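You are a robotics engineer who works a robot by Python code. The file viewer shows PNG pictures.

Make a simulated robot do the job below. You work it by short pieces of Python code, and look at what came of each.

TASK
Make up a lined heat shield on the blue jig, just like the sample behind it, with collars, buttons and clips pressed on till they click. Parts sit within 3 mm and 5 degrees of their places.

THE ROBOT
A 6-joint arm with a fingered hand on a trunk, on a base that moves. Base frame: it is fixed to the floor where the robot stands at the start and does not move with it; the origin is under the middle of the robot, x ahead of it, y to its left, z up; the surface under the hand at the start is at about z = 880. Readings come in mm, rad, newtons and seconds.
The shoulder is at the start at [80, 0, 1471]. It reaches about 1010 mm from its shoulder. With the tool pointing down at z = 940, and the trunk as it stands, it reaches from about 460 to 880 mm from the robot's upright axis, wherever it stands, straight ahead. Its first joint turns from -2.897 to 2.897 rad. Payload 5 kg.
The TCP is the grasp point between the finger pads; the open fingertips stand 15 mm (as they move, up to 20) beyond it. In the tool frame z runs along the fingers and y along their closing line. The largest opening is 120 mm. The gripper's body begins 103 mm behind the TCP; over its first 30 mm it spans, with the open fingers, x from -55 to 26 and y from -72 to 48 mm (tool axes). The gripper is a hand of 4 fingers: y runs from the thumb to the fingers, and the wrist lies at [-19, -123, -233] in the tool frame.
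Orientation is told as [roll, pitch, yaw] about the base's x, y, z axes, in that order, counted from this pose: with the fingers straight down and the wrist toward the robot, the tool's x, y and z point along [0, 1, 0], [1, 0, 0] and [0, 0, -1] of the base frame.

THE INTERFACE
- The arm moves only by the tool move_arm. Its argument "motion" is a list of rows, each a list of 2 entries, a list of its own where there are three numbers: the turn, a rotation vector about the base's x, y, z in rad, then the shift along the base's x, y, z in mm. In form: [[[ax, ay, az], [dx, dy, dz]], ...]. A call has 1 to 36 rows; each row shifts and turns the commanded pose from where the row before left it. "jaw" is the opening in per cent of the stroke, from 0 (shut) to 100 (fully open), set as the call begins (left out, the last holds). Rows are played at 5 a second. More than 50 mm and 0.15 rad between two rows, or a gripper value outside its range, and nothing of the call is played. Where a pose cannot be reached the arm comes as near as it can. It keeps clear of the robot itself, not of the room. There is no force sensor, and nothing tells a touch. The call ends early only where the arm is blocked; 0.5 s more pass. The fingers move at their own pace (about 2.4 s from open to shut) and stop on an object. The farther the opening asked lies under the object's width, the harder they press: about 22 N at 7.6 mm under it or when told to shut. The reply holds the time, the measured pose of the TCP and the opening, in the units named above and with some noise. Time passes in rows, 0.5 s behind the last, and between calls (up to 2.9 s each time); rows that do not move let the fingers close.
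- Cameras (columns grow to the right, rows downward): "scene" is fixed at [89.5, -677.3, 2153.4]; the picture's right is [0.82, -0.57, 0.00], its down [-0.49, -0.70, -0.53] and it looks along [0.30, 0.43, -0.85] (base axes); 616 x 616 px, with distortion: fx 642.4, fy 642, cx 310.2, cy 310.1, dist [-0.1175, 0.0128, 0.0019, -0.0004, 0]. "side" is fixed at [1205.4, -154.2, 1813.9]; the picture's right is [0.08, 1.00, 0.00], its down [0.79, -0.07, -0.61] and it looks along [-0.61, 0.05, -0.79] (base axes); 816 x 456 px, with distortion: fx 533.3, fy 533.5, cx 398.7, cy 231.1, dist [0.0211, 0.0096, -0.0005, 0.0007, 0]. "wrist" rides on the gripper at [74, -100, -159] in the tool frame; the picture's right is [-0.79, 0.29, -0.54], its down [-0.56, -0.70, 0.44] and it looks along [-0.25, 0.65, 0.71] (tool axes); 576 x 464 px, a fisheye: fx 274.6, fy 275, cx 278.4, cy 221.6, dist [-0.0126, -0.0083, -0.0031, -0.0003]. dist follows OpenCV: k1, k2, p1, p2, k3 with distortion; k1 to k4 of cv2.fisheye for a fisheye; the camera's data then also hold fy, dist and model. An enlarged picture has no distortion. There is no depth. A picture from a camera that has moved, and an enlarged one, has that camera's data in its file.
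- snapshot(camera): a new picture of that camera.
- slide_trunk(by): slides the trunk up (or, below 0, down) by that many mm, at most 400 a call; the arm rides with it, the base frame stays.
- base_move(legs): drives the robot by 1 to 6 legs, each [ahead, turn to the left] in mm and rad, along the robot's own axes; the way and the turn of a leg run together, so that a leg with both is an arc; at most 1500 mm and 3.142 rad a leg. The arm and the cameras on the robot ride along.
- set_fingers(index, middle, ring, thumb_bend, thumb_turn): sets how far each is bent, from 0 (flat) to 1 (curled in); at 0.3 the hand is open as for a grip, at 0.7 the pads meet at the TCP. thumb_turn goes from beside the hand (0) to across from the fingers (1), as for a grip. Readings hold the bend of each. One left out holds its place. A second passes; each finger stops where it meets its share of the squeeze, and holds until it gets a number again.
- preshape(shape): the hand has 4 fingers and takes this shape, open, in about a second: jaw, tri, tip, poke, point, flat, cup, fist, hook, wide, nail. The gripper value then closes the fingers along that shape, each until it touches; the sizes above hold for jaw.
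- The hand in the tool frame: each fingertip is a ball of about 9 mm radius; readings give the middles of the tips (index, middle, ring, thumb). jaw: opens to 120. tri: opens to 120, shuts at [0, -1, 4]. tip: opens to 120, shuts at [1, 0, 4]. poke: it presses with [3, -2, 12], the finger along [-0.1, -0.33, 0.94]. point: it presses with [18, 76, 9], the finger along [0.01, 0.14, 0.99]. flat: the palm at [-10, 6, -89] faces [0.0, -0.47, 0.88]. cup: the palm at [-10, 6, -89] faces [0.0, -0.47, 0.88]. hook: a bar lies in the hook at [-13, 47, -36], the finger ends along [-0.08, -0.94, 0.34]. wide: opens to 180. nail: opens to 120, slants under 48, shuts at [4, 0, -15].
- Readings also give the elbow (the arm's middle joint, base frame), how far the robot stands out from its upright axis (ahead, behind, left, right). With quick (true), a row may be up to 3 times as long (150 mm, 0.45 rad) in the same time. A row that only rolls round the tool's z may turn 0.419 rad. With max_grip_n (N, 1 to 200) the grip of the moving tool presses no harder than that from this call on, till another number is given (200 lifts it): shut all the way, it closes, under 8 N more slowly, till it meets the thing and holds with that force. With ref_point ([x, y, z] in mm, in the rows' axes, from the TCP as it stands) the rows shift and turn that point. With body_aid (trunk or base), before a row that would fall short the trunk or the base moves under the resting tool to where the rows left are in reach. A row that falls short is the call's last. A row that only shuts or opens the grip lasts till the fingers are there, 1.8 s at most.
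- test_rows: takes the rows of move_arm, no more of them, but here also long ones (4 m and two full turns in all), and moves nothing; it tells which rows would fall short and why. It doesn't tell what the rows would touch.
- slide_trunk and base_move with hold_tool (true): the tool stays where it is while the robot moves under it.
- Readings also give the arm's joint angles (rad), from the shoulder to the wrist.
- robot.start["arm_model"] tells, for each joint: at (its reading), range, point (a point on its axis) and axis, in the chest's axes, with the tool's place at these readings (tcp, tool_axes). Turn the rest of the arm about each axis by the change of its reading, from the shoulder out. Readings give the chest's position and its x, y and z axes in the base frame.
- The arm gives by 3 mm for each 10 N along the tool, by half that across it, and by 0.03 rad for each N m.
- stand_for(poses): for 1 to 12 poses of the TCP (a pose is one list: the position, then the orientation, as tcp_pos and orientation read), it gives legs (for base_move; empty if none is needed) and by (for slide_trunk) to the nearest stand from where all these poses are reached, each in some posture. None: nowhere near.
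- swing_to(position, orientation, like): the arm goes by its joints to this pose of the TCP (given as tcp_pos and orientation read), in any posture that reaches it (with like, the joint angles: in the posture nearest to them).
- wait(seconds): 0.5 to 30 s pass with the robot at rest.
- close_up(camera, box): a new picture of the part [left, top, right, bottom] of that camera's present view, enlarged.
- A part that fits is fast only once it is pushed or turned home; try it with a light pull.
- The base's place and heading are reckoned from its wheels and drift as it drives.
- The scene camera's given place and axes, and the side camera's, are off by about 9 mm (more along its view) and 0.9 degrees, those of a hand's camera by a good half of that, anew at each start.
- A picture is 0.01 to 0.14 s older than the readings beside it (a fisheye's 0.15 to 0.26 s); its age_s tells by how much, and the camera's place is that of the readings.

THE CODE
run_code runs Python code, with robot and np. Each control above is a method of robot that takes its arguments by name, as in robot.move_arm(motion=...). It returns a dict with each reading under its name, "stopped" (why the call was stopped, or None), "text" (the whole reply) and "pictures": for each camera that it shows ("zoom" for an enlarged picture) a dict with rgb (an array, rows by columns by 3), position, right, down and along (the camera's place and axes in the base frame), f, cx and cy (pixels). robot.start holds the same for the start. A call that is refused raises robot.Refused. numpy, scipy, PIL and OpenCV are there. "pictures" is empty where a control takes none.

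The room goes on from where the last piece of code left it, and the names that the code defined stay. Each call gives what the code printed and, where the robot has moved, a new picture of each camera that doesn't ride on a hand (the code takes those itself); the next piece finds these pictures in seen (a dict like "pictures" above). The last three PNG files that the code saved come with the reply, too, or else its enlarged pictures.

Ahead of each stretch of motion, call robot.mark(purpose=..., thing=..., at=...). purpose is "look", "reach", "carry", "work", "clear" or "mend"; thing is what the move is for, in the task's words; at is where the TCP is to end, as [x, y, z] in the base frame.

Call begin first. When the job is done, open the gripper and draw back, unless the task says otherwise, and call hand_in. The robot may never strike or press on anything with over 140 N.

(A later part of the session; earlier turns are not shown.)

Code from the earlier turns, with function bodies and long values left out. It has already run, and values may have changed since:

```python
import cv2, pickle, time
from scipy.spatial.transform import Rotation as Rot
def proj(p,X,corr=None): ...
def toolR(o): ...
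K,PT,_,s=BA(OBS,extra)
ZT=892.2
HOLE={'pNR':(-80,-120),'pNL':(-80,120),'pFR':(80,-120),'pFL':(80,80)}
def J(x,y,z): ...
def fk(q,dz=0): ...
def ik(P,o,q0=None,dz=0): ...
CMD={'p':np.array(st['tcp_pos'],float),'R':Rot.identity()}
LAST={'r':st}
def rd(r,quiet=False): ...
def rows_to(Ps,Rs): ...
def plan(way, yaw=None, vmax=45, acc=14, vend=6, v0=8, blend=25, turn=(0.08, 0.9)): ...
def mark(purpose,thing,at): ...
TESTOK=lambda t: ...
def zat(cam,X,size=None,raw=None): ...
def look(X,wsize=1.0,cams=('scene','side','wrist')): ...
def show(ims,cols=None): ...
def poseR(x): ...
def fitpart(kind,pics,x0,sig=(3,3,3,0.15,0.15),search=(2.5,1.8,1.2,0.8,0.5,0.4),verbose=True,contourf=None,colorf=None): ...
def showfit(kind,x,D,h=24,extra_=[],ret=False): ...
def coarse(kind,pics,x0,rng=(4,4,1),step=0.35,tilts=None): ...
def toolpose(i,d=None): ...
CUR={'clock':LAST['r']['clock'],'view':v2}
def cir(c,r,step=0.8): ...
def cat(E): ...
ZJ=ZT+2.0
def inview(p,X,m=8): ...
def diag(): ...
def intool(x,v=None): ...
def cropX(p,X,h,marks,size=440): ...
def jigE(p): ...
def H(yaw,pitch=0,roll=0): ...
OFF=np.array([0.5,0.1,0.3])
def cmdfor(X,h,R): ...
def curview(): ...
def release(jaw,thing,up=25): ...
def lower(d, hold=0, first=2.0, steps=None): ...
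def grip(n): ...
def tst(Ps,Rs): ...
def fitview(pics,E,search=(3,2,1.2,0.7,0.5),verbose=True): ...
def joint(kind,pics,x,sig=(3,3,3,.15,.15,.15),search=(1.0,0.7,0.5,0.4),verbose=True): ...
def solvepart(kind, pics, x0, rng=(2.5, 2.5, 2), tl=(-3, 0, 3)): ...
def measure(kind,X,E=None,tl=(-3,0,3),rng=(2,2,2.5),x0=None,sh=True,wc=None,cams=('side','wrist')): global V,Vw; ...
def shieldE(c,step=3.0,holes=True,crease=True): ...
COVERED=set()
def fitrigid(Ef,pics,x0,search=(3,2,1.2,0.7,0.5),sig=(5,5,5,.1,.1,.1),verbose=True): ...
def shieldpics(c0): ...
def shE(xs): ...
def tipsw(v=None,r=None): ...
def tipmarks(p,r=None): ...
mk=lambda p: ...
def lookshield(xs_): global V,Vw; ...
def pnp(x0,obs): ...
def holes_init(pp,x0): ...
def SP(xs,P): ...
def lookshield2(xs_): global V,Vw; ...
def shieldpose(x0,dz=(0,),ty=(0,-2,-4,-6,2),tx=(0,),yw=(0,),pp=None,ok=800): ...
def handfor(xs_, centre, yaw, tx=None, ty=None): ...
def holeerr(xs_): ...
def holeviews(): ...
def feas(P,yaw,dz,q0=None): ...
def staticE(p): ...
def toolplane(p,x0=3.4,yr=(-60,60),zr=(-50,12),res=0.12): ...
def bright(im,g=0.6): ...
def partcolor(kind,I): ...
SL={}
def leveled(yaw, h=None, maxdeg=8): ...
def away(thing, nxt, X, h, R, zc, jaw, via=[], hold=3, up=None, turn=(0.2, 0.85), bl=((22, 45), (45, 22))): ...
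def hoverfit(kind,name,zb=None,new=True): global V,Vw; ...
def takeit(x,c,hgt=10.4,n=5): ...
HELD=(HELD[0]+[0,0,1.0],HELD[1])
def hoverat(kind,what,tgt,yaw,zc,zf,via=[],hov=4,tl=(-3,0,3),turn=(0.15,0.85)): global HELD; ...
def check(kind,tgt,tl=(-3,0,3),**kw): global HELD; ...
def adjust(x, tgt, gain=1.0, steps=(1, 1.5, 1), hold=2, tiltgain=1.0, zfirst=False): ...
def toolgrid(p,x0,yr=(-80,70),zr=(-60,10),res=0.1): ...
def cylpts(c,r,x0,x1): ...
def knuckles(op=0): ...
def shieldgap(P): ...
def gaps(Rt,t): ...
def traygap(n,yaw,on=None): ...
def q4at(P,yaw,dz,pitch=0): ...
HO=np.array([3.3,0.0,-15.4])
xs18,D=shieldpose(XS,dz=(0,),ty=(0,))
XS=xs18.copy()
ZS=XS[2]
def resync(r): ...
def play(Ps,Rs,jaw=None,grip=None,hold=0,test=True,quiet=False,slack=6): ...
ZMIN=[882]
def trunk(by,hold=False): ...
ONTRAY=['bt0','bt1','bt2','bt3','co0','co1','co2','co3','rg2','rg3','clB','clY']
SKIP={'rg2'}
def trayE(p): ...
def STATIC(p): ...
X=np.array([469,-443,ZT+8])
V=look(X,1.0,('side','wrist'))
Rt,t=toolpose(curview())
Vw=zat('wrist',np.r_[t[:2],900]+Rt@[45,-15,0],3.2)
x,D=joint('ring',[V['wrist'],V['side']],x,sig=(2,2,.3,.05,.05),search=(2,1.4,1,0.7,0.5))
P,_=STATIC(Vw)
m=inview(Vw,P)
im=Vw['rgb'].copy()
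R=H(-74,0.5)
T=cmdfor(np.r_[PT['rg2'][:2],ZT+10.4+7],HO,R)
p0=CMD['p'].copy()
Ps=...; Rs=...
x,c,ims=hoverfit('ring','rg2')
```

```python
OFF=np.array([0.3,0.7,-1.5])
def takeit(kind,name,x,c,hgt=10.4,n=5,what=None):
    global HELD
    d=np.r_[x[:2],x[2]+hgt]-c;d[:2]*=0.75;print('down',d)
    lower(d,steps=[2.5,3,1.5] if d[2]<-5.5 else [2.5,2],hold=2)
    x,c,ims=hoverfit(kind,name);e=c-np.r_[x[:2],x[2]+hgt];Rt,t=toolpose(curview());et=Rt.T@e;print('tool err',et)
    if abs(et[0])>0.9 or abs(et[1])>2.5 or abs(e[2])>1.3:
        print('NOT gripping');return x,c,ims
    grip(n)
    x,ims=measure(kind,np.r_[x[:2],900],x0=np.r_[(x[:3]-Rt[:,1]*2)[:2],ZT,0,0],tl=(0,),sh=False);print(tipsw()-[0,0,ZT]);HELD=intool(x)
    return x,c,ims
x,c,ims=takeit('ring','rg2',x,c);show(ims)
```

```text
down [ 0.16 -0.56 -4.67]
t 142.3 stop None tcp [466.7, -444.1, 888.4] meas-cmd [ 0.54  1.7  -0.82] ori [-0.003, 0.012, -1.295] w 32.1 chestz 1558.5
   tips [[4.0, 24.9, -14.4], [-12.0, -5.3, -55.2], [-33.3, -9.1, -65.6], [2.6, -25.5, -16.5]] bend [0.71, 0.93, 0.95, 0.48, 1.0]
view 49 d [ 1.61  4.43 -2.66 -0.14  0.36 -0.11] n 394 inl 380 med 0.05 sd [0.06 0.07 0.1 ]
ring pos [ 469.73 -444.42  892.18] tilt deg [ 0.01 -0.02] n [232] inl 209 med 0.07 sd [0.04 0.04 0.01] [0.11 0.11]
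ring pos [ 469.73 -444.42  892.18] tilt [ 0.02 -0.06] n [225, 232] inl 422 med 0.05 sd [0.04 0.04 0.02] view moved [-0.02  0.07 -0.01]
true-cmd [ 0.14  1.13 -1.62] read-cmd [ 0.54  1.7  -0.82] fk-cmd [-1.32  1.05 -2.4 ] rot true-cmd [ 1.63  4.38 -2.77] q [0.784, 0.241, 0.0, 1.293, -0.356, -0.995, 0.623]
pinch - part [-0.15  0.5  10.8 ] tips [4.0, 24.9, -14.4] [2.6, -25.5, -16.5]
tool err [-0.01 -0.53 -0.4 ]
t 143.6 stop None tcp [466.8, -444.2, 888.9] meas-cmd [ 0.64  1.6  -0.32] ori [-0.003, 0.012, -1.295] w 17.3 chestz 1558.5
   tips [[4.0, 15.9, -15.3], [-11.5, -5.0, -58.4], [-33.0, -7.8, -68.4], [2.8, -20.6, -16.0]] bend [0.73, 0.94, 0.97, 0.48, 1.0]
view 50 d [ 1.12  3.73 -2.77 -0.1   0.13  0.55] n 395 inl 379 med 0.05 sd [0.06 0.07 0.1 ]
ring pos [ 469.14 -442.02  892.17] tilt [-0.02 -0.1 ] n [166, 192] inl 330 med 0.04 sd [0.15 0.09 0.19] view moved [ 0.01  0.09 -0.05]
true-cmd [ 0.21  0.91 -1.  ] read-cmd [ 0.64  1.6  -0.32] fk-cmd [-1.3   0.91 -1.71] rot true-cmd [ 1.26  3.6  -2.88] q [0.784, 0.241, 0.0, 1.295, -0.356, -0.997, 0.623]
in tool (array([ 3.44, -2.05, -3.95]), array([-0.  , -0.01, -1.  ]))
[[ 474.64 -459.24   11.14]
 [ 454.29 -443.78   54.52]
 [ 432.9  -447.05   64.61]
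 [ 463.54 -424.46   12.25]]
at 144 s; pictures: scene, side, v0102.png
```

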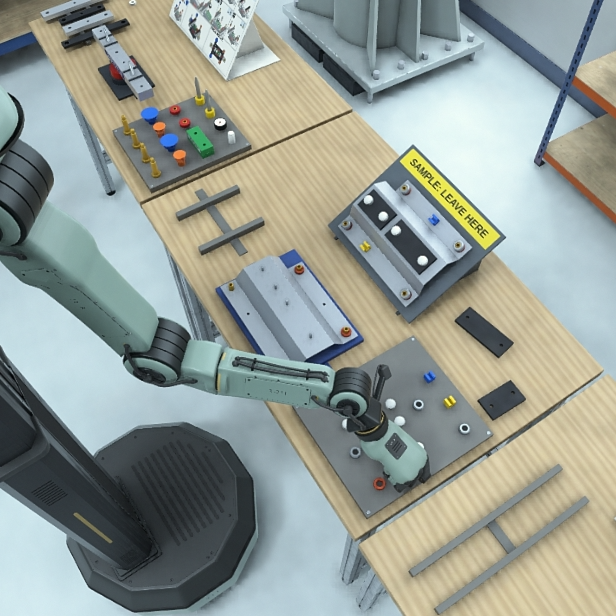

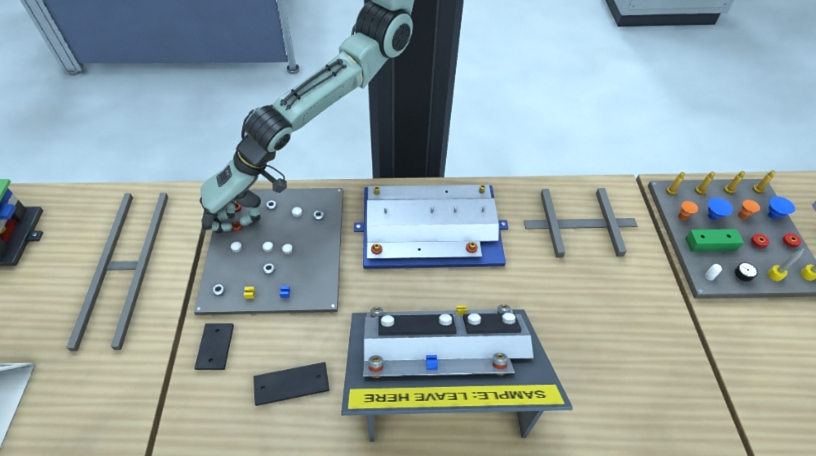

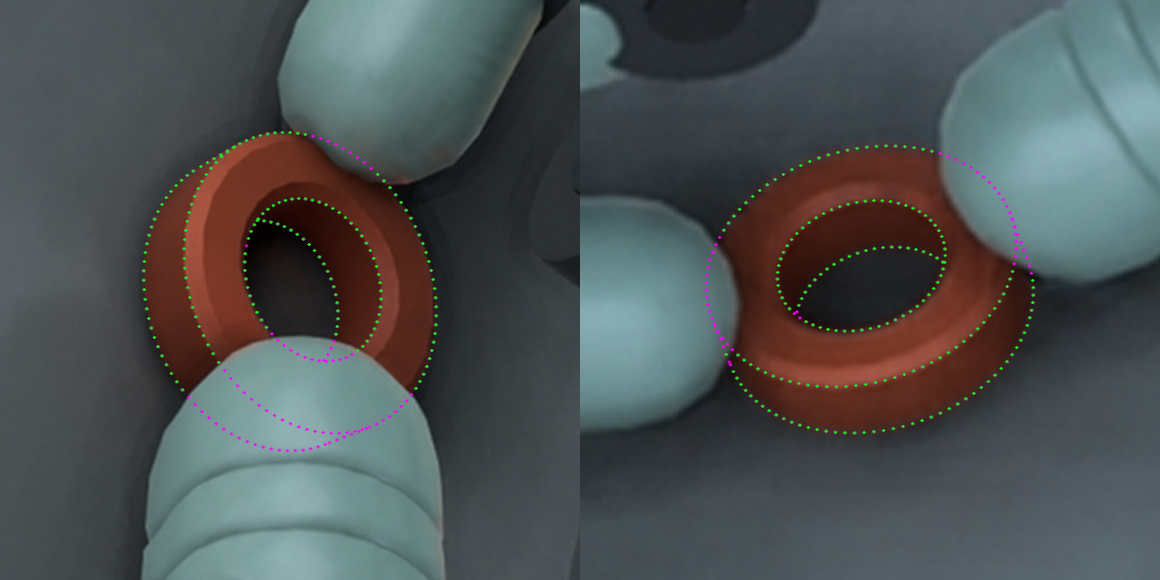

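```python
ONTRAY.remove('rg2');SKIP=set()
SL['pFR'][:2]=[564.1,-139.93];SL['pFL'][:2]=[575.78,59.6];SL['pNR'][:2]=[404.75,-131.0]
HELD=(np.array([3.7,-2.1,-2.6]),np.array([0,-0.035,-1.]))
k='pNL'
R=leveled(-79);T=cmdfor(SL[k]+[0,0,4.5],HELD[0],R);p0=CMD['p']
Ps,Rs=plan([[p0[0],p0[1],942],[425,-130,942],[T[0],T[1],938],T],R,blend=[(28,45),(80,80),(30,10)],v0=4,acc=12,vend=3,turn=(0.15,0.85));print(len(Ps),T,tst(Ps,Rs))
mark('carry','red ring',T-[0,0,21])
r=play(Ps,Rs,hold=3)
x,ims=check('ring',SL[k]);show(ims)
```

```text
18 [414.61 105.56 926.68] every row is in reach
t 147.9 stop None tcp [414.0, 107.3, 924.3] meas-cmd [-0.61  1.74 -2.38] ori [0.001, 0.039, -1.38] w 14.3 chestz 1558.5
   tips [[4.1, 14.9, -14.3], [-10.9, -4.2, -67.5], [-33.2, -7.0, -76.2], [2.9, -19.8, -16.5]] bend [0.73, 0.99, 1.0, 0.48, 1.0]
view 51 d [ 2.37 -1.62 -2.11 -0.66  0.92 -1.59] n 474 inl 340 med 0.14 sd [0.07 0.17 0.28]
ring pos [416.98 110.19 926.3 ] tilt [-1.36  8.41] n [161, 180] inl 317 med 0.04 sd [0.13 0.06 0.15] view moved [-0.13  0.03  0.45]
true-cmd [-0.48  1.65 -2.64] read-cmd [-0.61  1.74 -2.38] fk-cmd [-0.24  1.98 -2.46] rot true-cmd [ 3.24 -0.19 -1.79] q [-0.632, -0.038, 0.0, 1.756, -0.585, -1.941, 1.859]
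in tool (array([ 3.36, -2.47, -2.16]), array([ 0.15, -0.03, -0.99]))
ERR [-1.18  1.24  2.95]
at 148 s; pictures: scene, side, v0103.png
```

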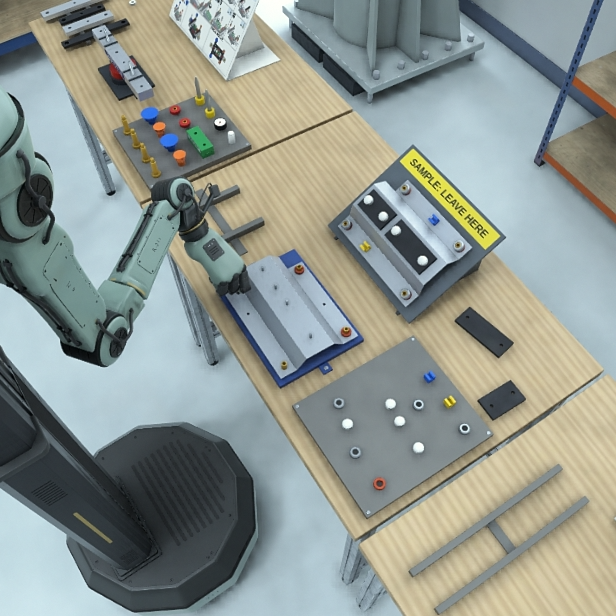

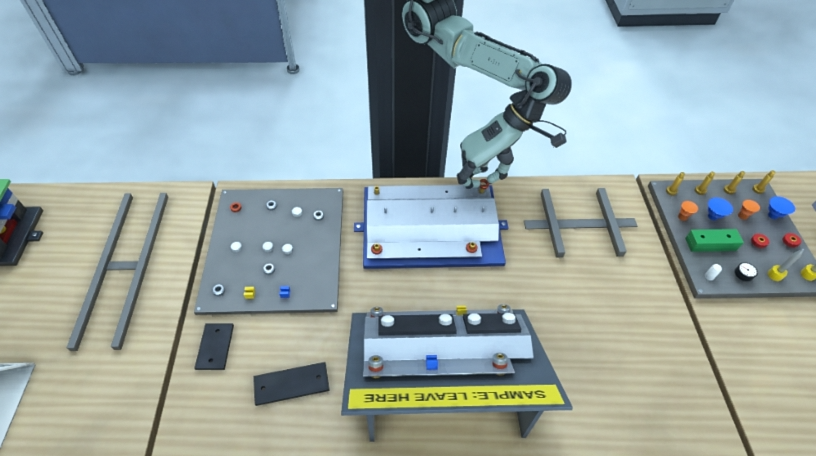

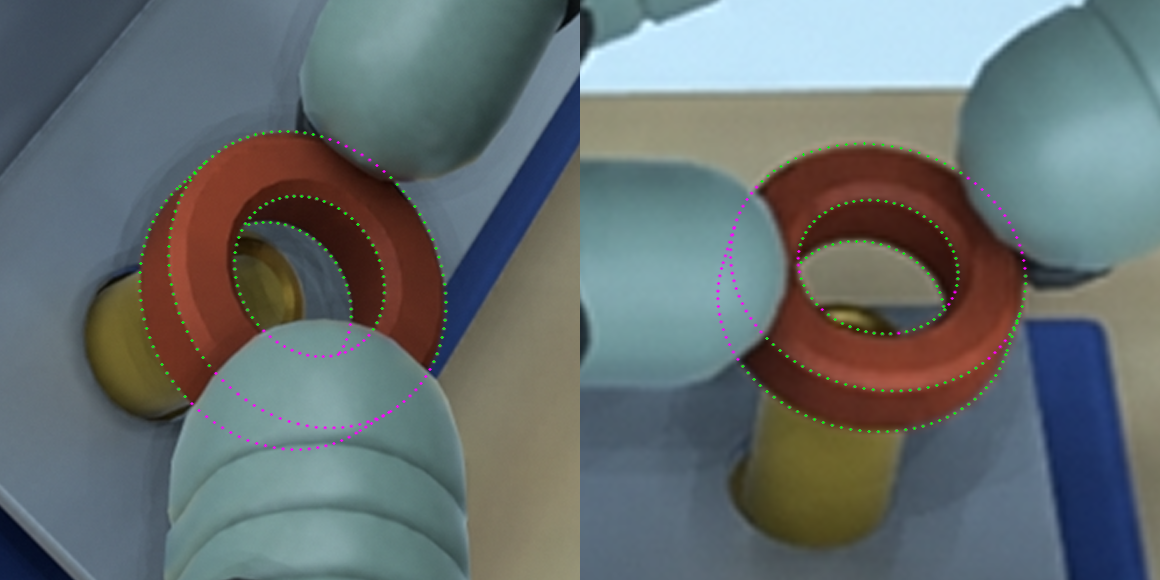

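```python
def adjplan(x,tgt,gain=1.0,steps=(1,1.5,1),tiltgain=1.0):
    Rt,t=toolpose(curview());dr=-np.array([x[3],x[4],0])*tiltgain
    s=np.cumsum(steps)/np.sum(steps);d=(tgt-x[:3])*[gain,gain,1];arm=t-x[:3]
    Ps=[CMD['p']+d*[u,u,u**1.5]+Rot.from_rotvec(dr*u).apply(arm)-arm for u in s];Rs=[Rot.from_rotvec(dr*u)*CMD['R'] for u in s]
    return Ps,Rs
for g in(0.3,0.6,0.9):
    Ps,Rs=adjplan(x,SL[k]+[0,0,2],tiltgain=g);q,c_=ik(Ps[-1],Rs[-1].as_euler('xyz'),LAST['r']['joint angles'],88.7)
    R_=Rs[-1].as_matrix()@toolR([0,0,0]);print(g,q.round(2),fk(q,88.7)[2][3],tst(Ps,Rs),gaps(R_,Ps[-1]+OFF+[0,0,-18]))
```

```text
0.3 [-0.64 -0.06  0.    1.78 -0.6  -1.91  1.88] [  89.95    7.71 1149.8 ] every row is in reach {('thumbJ', 0): 29.2, ('indexJ', 0): 5.3, ('indexJ2', 0): 13.6, ('thumbJ', 6.5): 29.4, ('indexJ', 6.5): 3.6, ('indexJ2', 6.5): 12.3}
0.6 [-0.65 -0.08  0.    1.8  -0.61 -1.88  1.92] [  82.5     2.25 1149.6 ] every row is in reach {('thumbJ', 0): 28.6, ('indexJ', 0): 5.8, ('indexJ2', 0): 14.8, ('thumbJ', 6.5): 28.8, ('indexJ', 6.5): 4.1, ('indexJ2', 6.5): 13.5}
0.9 [-0.67 -0.11  0.    1.81 -0.63 -1.85  1.95] [  75.32   -3.33 1149.61] every row is in reach {('thumbJ', 0): 27.9, ('indexJ', 0): 6.4, ('indexJ2', 0): 15.9, ('thumbJ', 6.5): 28.1, ('indexJ', 6.5): 4.7, ('indexJ2', 6.5): 14.6}
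at 148 s; pictures: scene, side
```

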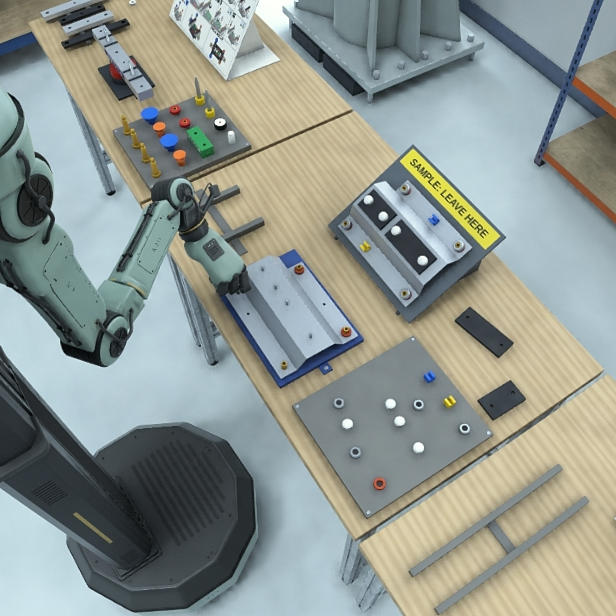

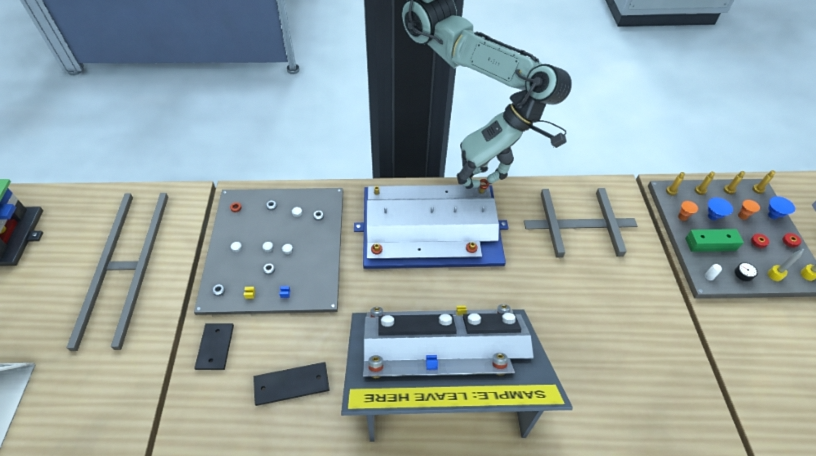

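```python
r=play(*adjplan(x,SL[k]+[0,0,2.2],gain=0.85,tiltgain=0.8),hold=2,test=False,quiet=True)
x,ims=check('ring',SL[k]);show(ims)
```

```text
view 52 d [ 1.81 -2.04 -2.12 -0.9   0.57 -1.13] n 496 inl 398 med 0.12 sd [0.08 0.14 0.29]
ring pos [417.74 108.93 926.24] tilt [-0.3   1.62] n [160, 184] inl 324 med 0.04 sd [0.12 0.06 0.13] view moved [-0.17  0.05  0.49]
true-cmd [-0.77  1.32 -2.15] read-cmd [ 0.5   2.15 -1.86] fk-cmd [-1.07  1.19 -1.95] rot true-cmd [ 2.75 -0.71 -1.67] q [-0.665, -0.101, 0.0, 1.806, -0.616, -1.857, 1.951]
in tool (array([ 3.45, -2.58, -2.34]), array([ 0.15, -0.03, -0.99]))
ERR [-0.42 -0.01  2.89]
at 149 s; pictures: scene, side, v0104.png
```

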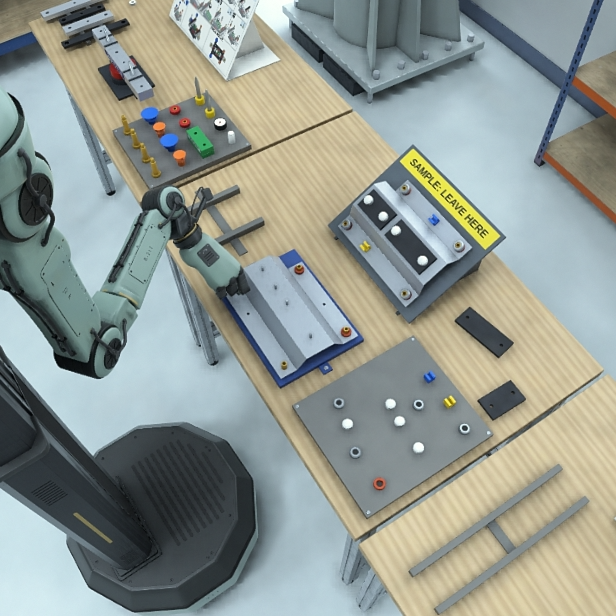

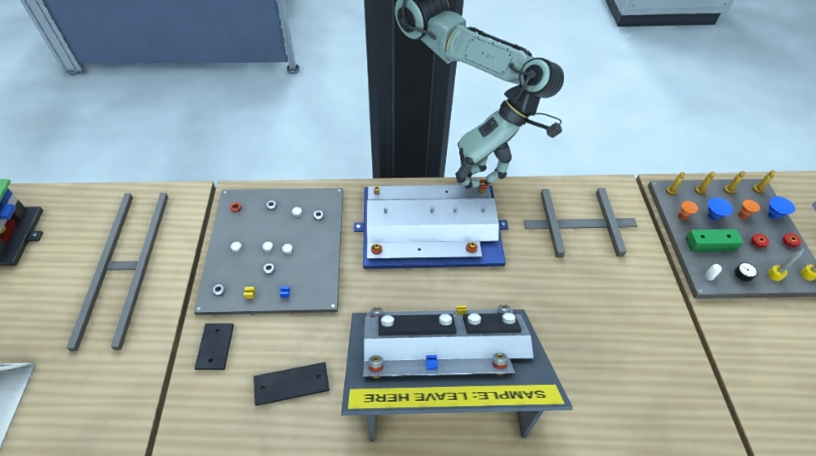

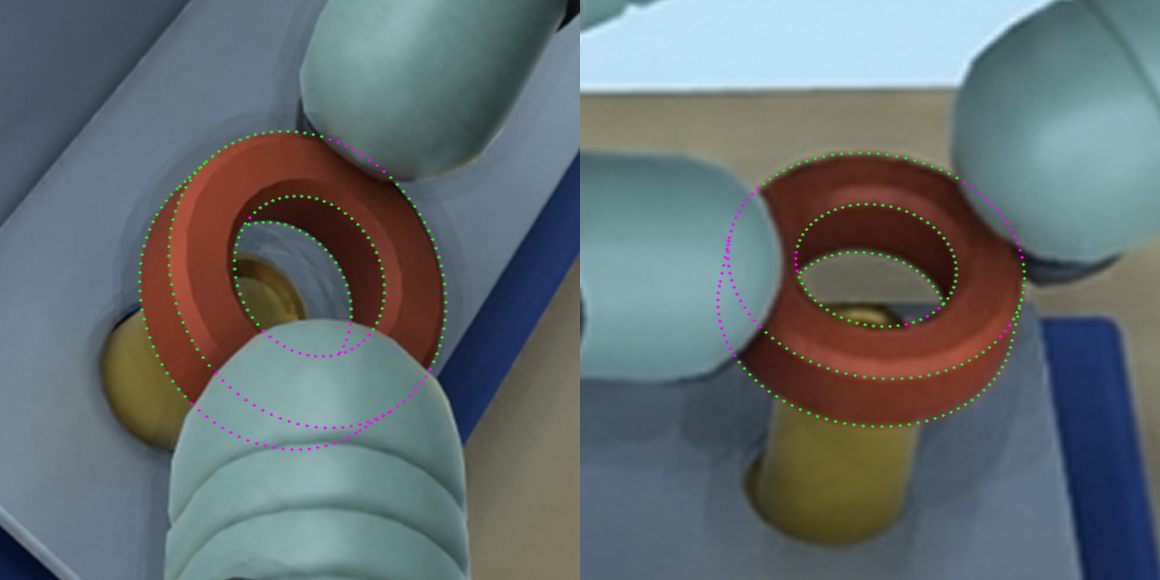

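```python
def thread(x,tgt,depth=4.5,gain=0.7,hold=2):
    e=x[:3]-tgt;return lower([-gain*e[0],-gain*e[1],-(e[2]+depth)],hold=hold,steps=[1.5,2,2,2])
r=thread(x,SL[k]);x,ims=check('ring',SL[k])
if x[2]-SL[k][2]<-3.2 and np.degrees(np.hypot(x[3],x[4]))<9:
    r=lower([0,0,-(x[2]-ZS-1.8)],hold=1,steps=[3,4.5,3.3]);x,ims2=check('ring',np.r_[SL[k][:2],ZS]);ims+=ims2
show(ims,2)
```

```text
t 150.3 stop None tcp [415.9, 107.4, 916.8] meas-cmd [-0.3   2.84 -1.38] ori [0.121, 0.035, -1.376] w 14.3 chestz 1558.5
   tips [[4.1, 14.9, -14.3], [-10.9, -4.2, -67.5], [-33.2, -7.0, -76.2], [2.9, -19.8, -16.5]] bend [0.73, 0.99, 1.0, 0.48, 1.0]
view 53 d [ 2.15 -2.   -1.39 -0.61  0.76 -0.69] n 457 inl 349 med 0.13 sd [0.09 0.16 0.3 ]
ring pos [418.24 109.05 919.42] tilt [-0.5   1.51] n [160, 171] inl 301 med 0.05 sd [0.12 0.06 0.14] view moved [-0.26  0.04  0.66]
true-cmd [-0.56  1.5  -1.52] read-cmd [-0.3   2.84 -1.38] fk-cmd [-0.52  1.78 -1.39] rot true-cmd [ 3.46 -0.06 -0.73] q [-0.665, -0.099, 0.0, 1.784, -0.613, -1.84, 1.962]
in tool (array([ 3.43, -2.52, -2.29]), array([ 0.15, -0.04, -0.99]))
ERR [ 0.08  0.11 -3.93]
t 151.4 stop None tcp [416.5, 107.3, 905.5] meas-cmd [ 0.3   2.74 -1.2 ] ori [0.12, 0.035, -1.377] w 14.3 chestz 1558.5
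   tips [[4.1, 14.9, -14.3], [-10.9, -4.2, -67.5], [-33.2, -7.0, -76.2], [2.3, -20.3, -15.6]] bend [0.73, 0.99, 1.0, 0.48, 1.0]
view 54 d [ 1.75 -3.11 -2.1  -0.35  1.29 -0.6 ] n 418 inl 310 med 0.13 sd [0.09 0.18 0.3 ]
ring pos [418.53 109.42 907.46] tilt [0.05 1.  ] n [106, 118] inl 195 med 0.06 sd [0.13 0.09 0.16] view moved [-0.11  0.08  0.28]
true-cmd [-0.15  2.07 -1.82] read-cmd [ 0.3   2.74 -1.2 ] fk-cmd [-0.75  1.79 -2.29] rot true-cmd [ 2.29 -2.28 -1.85] q [-0.665, -0.098, 0.0, 1.747, -0.607, -1.812, 1.984]
in tool (array([ 3.26, -2.34, -2.13]), array([ 0.14, -0.03, -0.99]))
ERR [0.37 0.48 1.32]
at 151 s; pictures: scene, side, v0105.png
```

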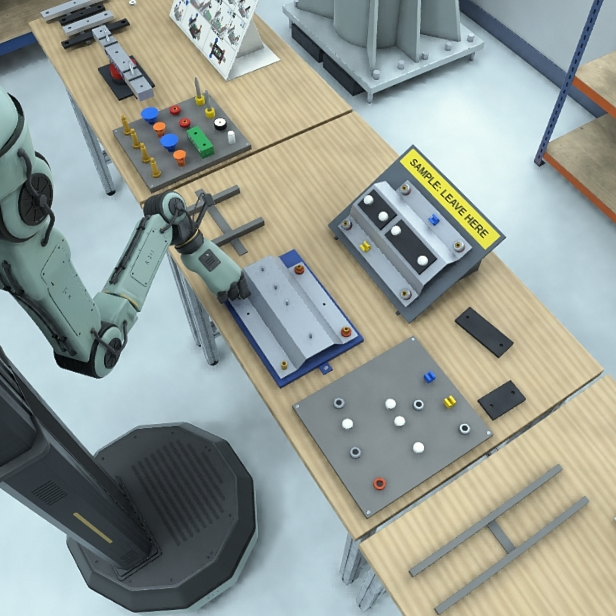

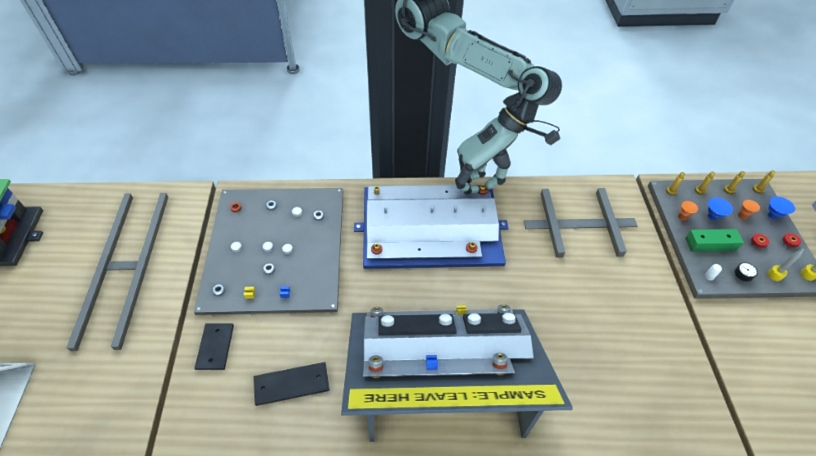

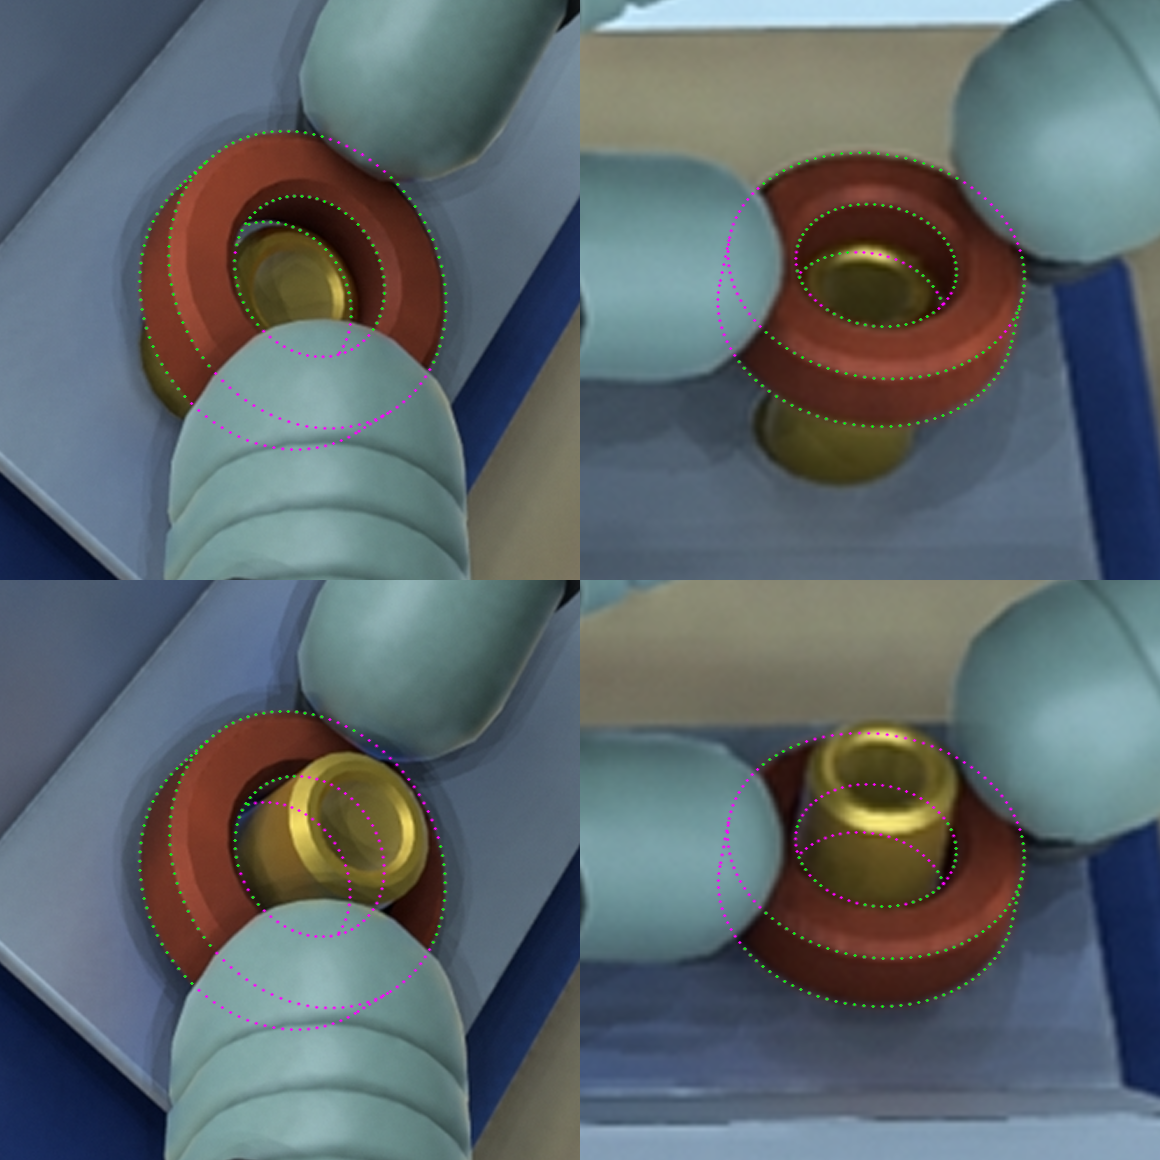

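```python
COVERED.add('pNL');OFF=np.array([0.0,1.1,-1.8])
R=H(-64,0.5);SKIP={'rg3'}
r=away('red ring','red ring',np.r_[PT['rg3'][:2],ZT+10.4+7],HO,R,946,27,via=[[448,-110,948]],turn=(0.08,0.9))
x,c,ims=hoverfit('ring','rg3')
Xp=SL['pNL'];show(ims+[cropX(zat(cam,Xp),Xp-[0,0,8],24,[],580) for cam in('scene',)])
```

```text
view 55 d [ 2.65  3.94 -5.05 -0.27 -2.07  0.16] n 318 inl 295 med 0.06 sd [0.08 0.08 0.2 ]
ring pos [ 414.68 -450.07  892.18] tilt deg [ 0.   -0.01] n [233] inl 220 med 0.04 sd [0.04 0.04 0.01] [0.11 0.11]
ring pos [ 414.68 -450.07  892.18] tilt [ 0.03 -0.04] n [210, 233] inl 427 med 0.04 sd [0.04 0.04 0.02] view moved [-0.02  0.05  0.04]
true-cmd [-0.29 -0.92 -1.6 ] read-cmd [ 0.09 -0.55 -2.58] fk-cmd [-1.05  0.33 -2.55] rot true-cmd [ 2.49  4.1  -5.19] q [0.93, 0.15, 0.0, 1.436, -0.14, -0.969, 0.234]
pinch - part [-0.06 -1.93 17.59] tips [3.0, 24.3, -15.7] [1.7, -26.8, -15.8]
at 157 s; pictures: scene, side, v0106.png
```

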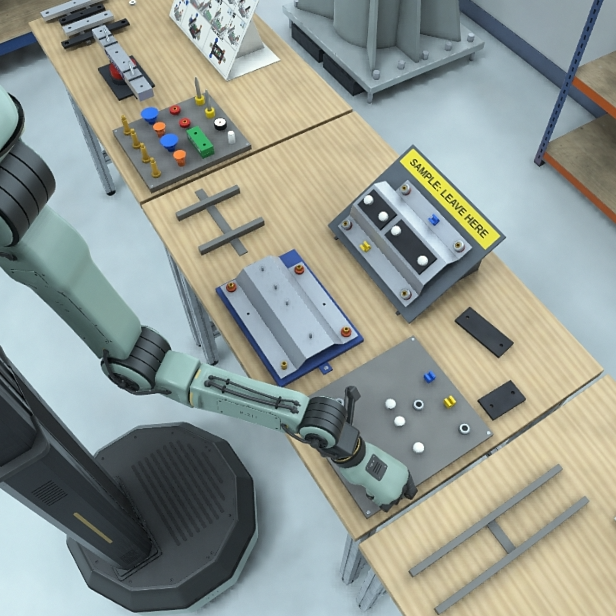

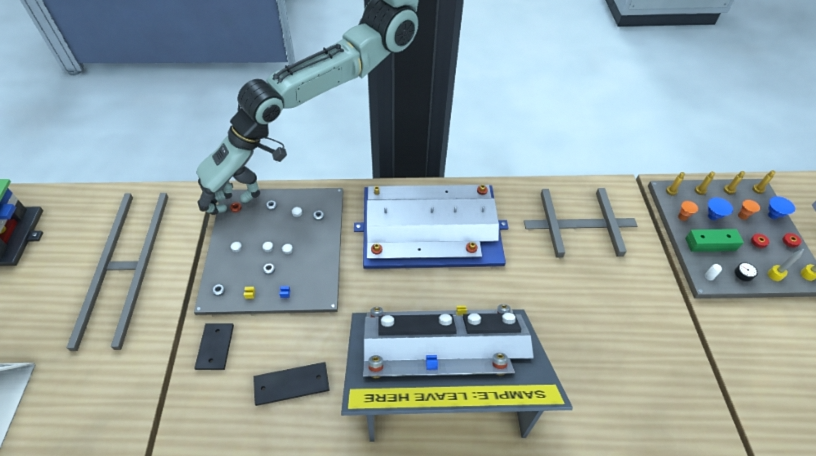

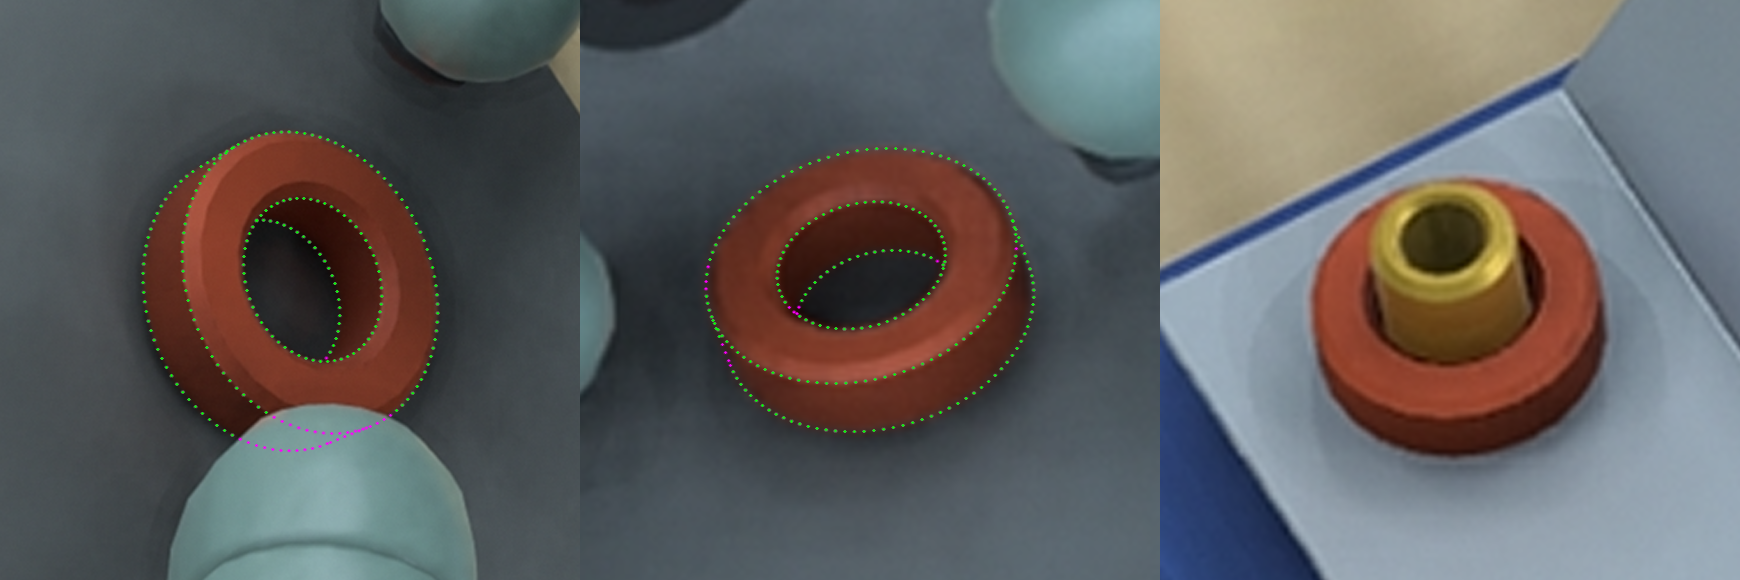

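```python
HO=np.array([3.2,-0.5,-15.4])
Rt,t=toolpose(curview());c=t+Rt@HO
x,c,ims=takeit('ring','rg3',x,c);show(ims)
```

```text
down [ 0.28  1.14 -7.2 ]
t 158.1 stop None tcp [412.2, -450.0, 887.2] meas-cmd [ 0.11  1.21 -1.58] ori [-0.003, 0.014, -1.122] w 33.1 chestz 1558.5
   tips [[3.0, 24.3, -15.7], [-10.7, -4.0, -55.8], [-33.5, -9.2, -65.3], [1.7, -26.8, -15.8]] bend [0.71, 0.93, 0.95, 0.48, 1.0]
view 56 d [ 2.77  3.86 -5.14 -0.2  -1.15 -0.15] n 262 inl 243 med 0.06 sd [0.09 0.1  0.2 ]
ring pos [ 414.67 -450.08  892.18] tilt deg [ 0.   -0.01] n [228] inl 208 med 0.04 sd [0.04 0.04 0.01] [0.11 0.11]
ring pos [ 414.67 -450.08  892.18] tilt [ 0.01 -0.03] n [235, 228] inl 440 med 0.04 sd [0.04 0.04 0.02] view moved [-0.    0.07  0.01]
true-cmd [-0.21  0.01 -1.94] read-cmd [ 0.11  1.21 -1.58] fk-cmd [-1.43  1.18 -2.73] rot true-cmd [ 2.71  3.91 -5.32] q [0.927, 0.148, 0.0, 1.417, -0.145, -0.949, 0.241]
pinch - part [-0.01  0.56 10.06] tips [3.0, 24.3, -15.7] [1.7, -26.8, -15.8]
tool err [ 0.24 -0.51  0.35]
t 159.6 stop None tcp [410.8, -449.8, 887.6] meas-cmd [-1.29  1.41 -1.18] ori [-0.003, 0.013, -1.121] w 17.6 chestz 1558.5
   tips [[3.7, 16.8, -14.4], [-10.3, -3.4, -62.8], [-32.2, -9.3, -71.3], [2.8, -20.3, -17.4]] bend [0.73, 0.97, 0.98, 0.48, 1.0]
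view 57 d [ 2.2   3.09 -5.08 -0.08 -1.1   0.55] n 263 inl 244 med 0.07 sd [0.09 0.1  0.21]
ring pos [ 413.95 -448.69  892.18] tilt [-0.04 -0.23] n [168, 192] inl 348 med 0.04 sd [0.15 0.08 0.18] view moved [-0.03  0.07 -0.  ]
true-cmd [-0.11  0.07 -1.26] read-cmd [-1.29  1.41 -1.18] fk-cmd [-0.71  0.94 -1.14] rot true-cmd [ 2.22  3.08 -5.3 ] q [0.927, 0.148, 0.0, 1.421, -0.143, -0.951, 0.241]
in tool (array([ 2.83, -1.41, -4.65]), array([-0.01, -0.01, -1.  ]))
[[ 422.7  -464.82    9.54]
 [ 401.66 -453.18   58.2 ]
 [ 379.42 -457.44   66.81]
 [ 405.82 -431.81   12.99]]
at 160 s; pictures: scene, side, v0107.png
```

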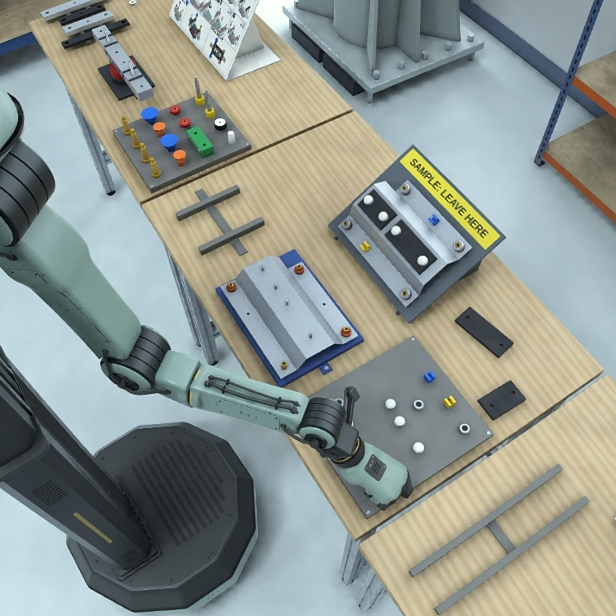

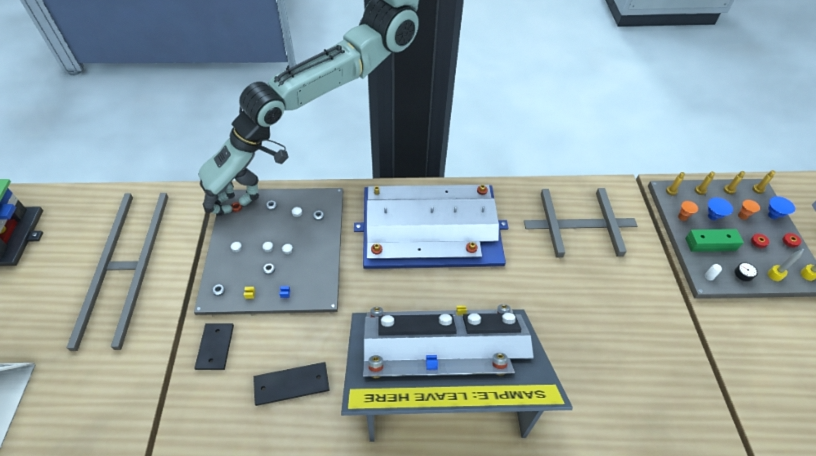

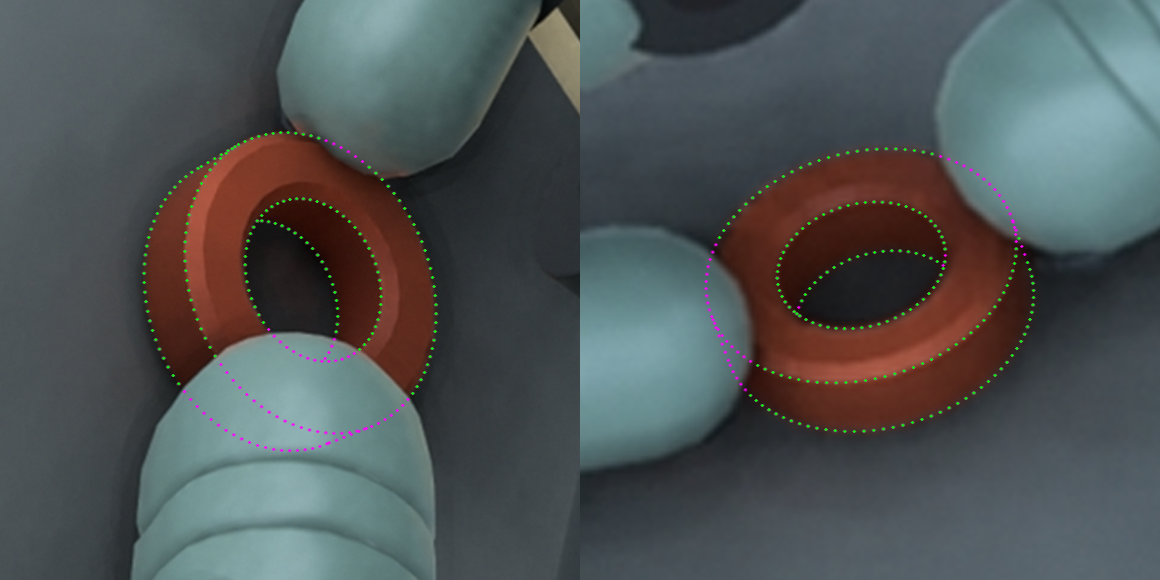

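```python
ONTRAY.remove('rg3');SKIP=set()
HELD=(np.array([2.8,-2.1,-2.4]),np.array([0,-0.035,-1.]))
k='pNR'
x,ims=hoverat('ring','red ring',SL[k],-84,946,ZS,hov=4.5,tl=(-6,0,6),turn=(0.1,0.7));show(ims)
```

```text
[  0.     2.01 -84.  ]
t 163.0 stop None tcp [403.1, -134.0, 924.6] meas-cmd [ 0.92  0.4  -2.53] ori [0.002, 0.039, -1.464] w 12.8 chestz 1558.5
   tips [[4.4, 15.1, -13.7], [-10.3, -3.4, -62.8], [-32.1, -6.6, -72.5], [2.8, -20.5, -15.9]] bend [0.73, 0.97, 0.99, 0.48, 1.0]
view 58 d [ 2.9   0.18 -0.11 -0.04 -1.02 -0.51] n 671 inl 496 med 0.14 sd [0.06 0.13 0.11]
ring pos [ 407.93 -131.71  925.05] tilt [3.76 0.95] n [172, 196] inl 332 med 0.05 sd [0.15 0.05 0.17] view moved [-0.02  0.05  0.02]
true-cmd [-0.06  0.14 -2.29] read-cmd [ 0.92  0.4  -2.53] fk-cmd [ 0.23  0.02 -2.17] rot true-cmd [ 2.87  0.16 -0.15] q [0.079, -0.216, 0.0, 1.929, -0.595, -1.583, 1.34]
in tool (array([ 6.05, -1.94, -0.14]), array([ 0.01,  0.03, -1.  ]))
ERR [ 3.18 -0.71  1.75]
at 163 s; pictures: scene, side, v0108.png
```

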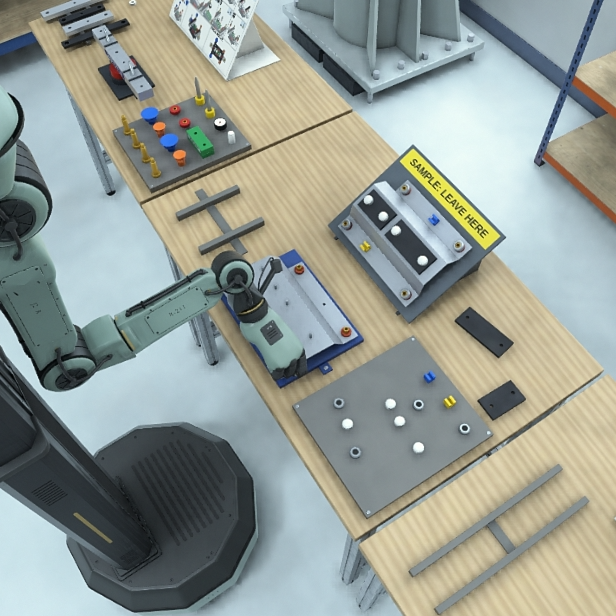

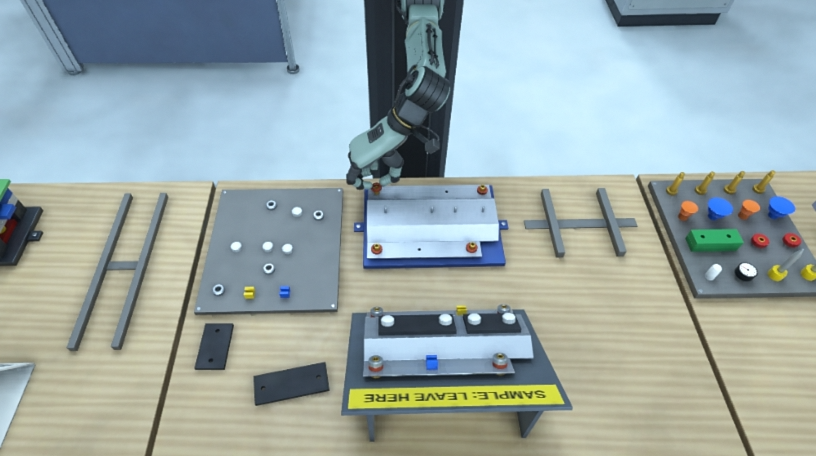

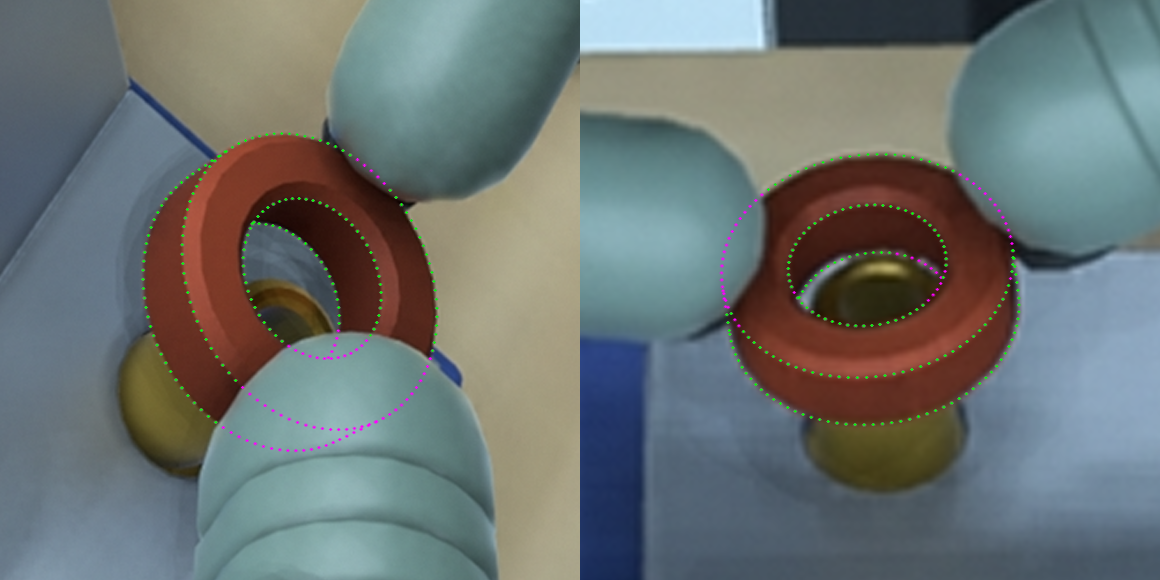

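```python
r=play(*adjplan(x,SL[k]+[0,0,2.2],gain=0.85,tiltgain=0.85),hold=2,test=False,quiet=True)
x,ims=check('ring',SL[k]);show(ims)
```

```text
view 59 d [ 3.56 -0.47 -0.83 -0.75 -1.28 -0.81] n 750 inl 542 med 0.13 sd [0.06 0.12 0.11]
ring pos [ 404.46 -131.53  924.91] tilt [0.64 0.24] n [171, 201] inl 345 med 0.04 sd [0.14 0.05 0.16] view moved [ 0.03  0.08 -0.03]
true-cmd [-0.72 -0.11 -2.64] read-cmd [ 0.02  0.5  -2.94] fk-cmd [-0.95 -0.33 -2.88] rot true-cmd [ 3.49 -0.53 -0.85] q [0.035, -0.236, 0.0, 1.925, -0.654, -1.571, 1.395]
in tool (array([ 5.92, -1.78,  0.12]), array([ 0.01,  0.03, -1.  ]))
ERR [-0.29 -0.53  1.61]
at 164 s; pictures: scene, side, v0109.png
```

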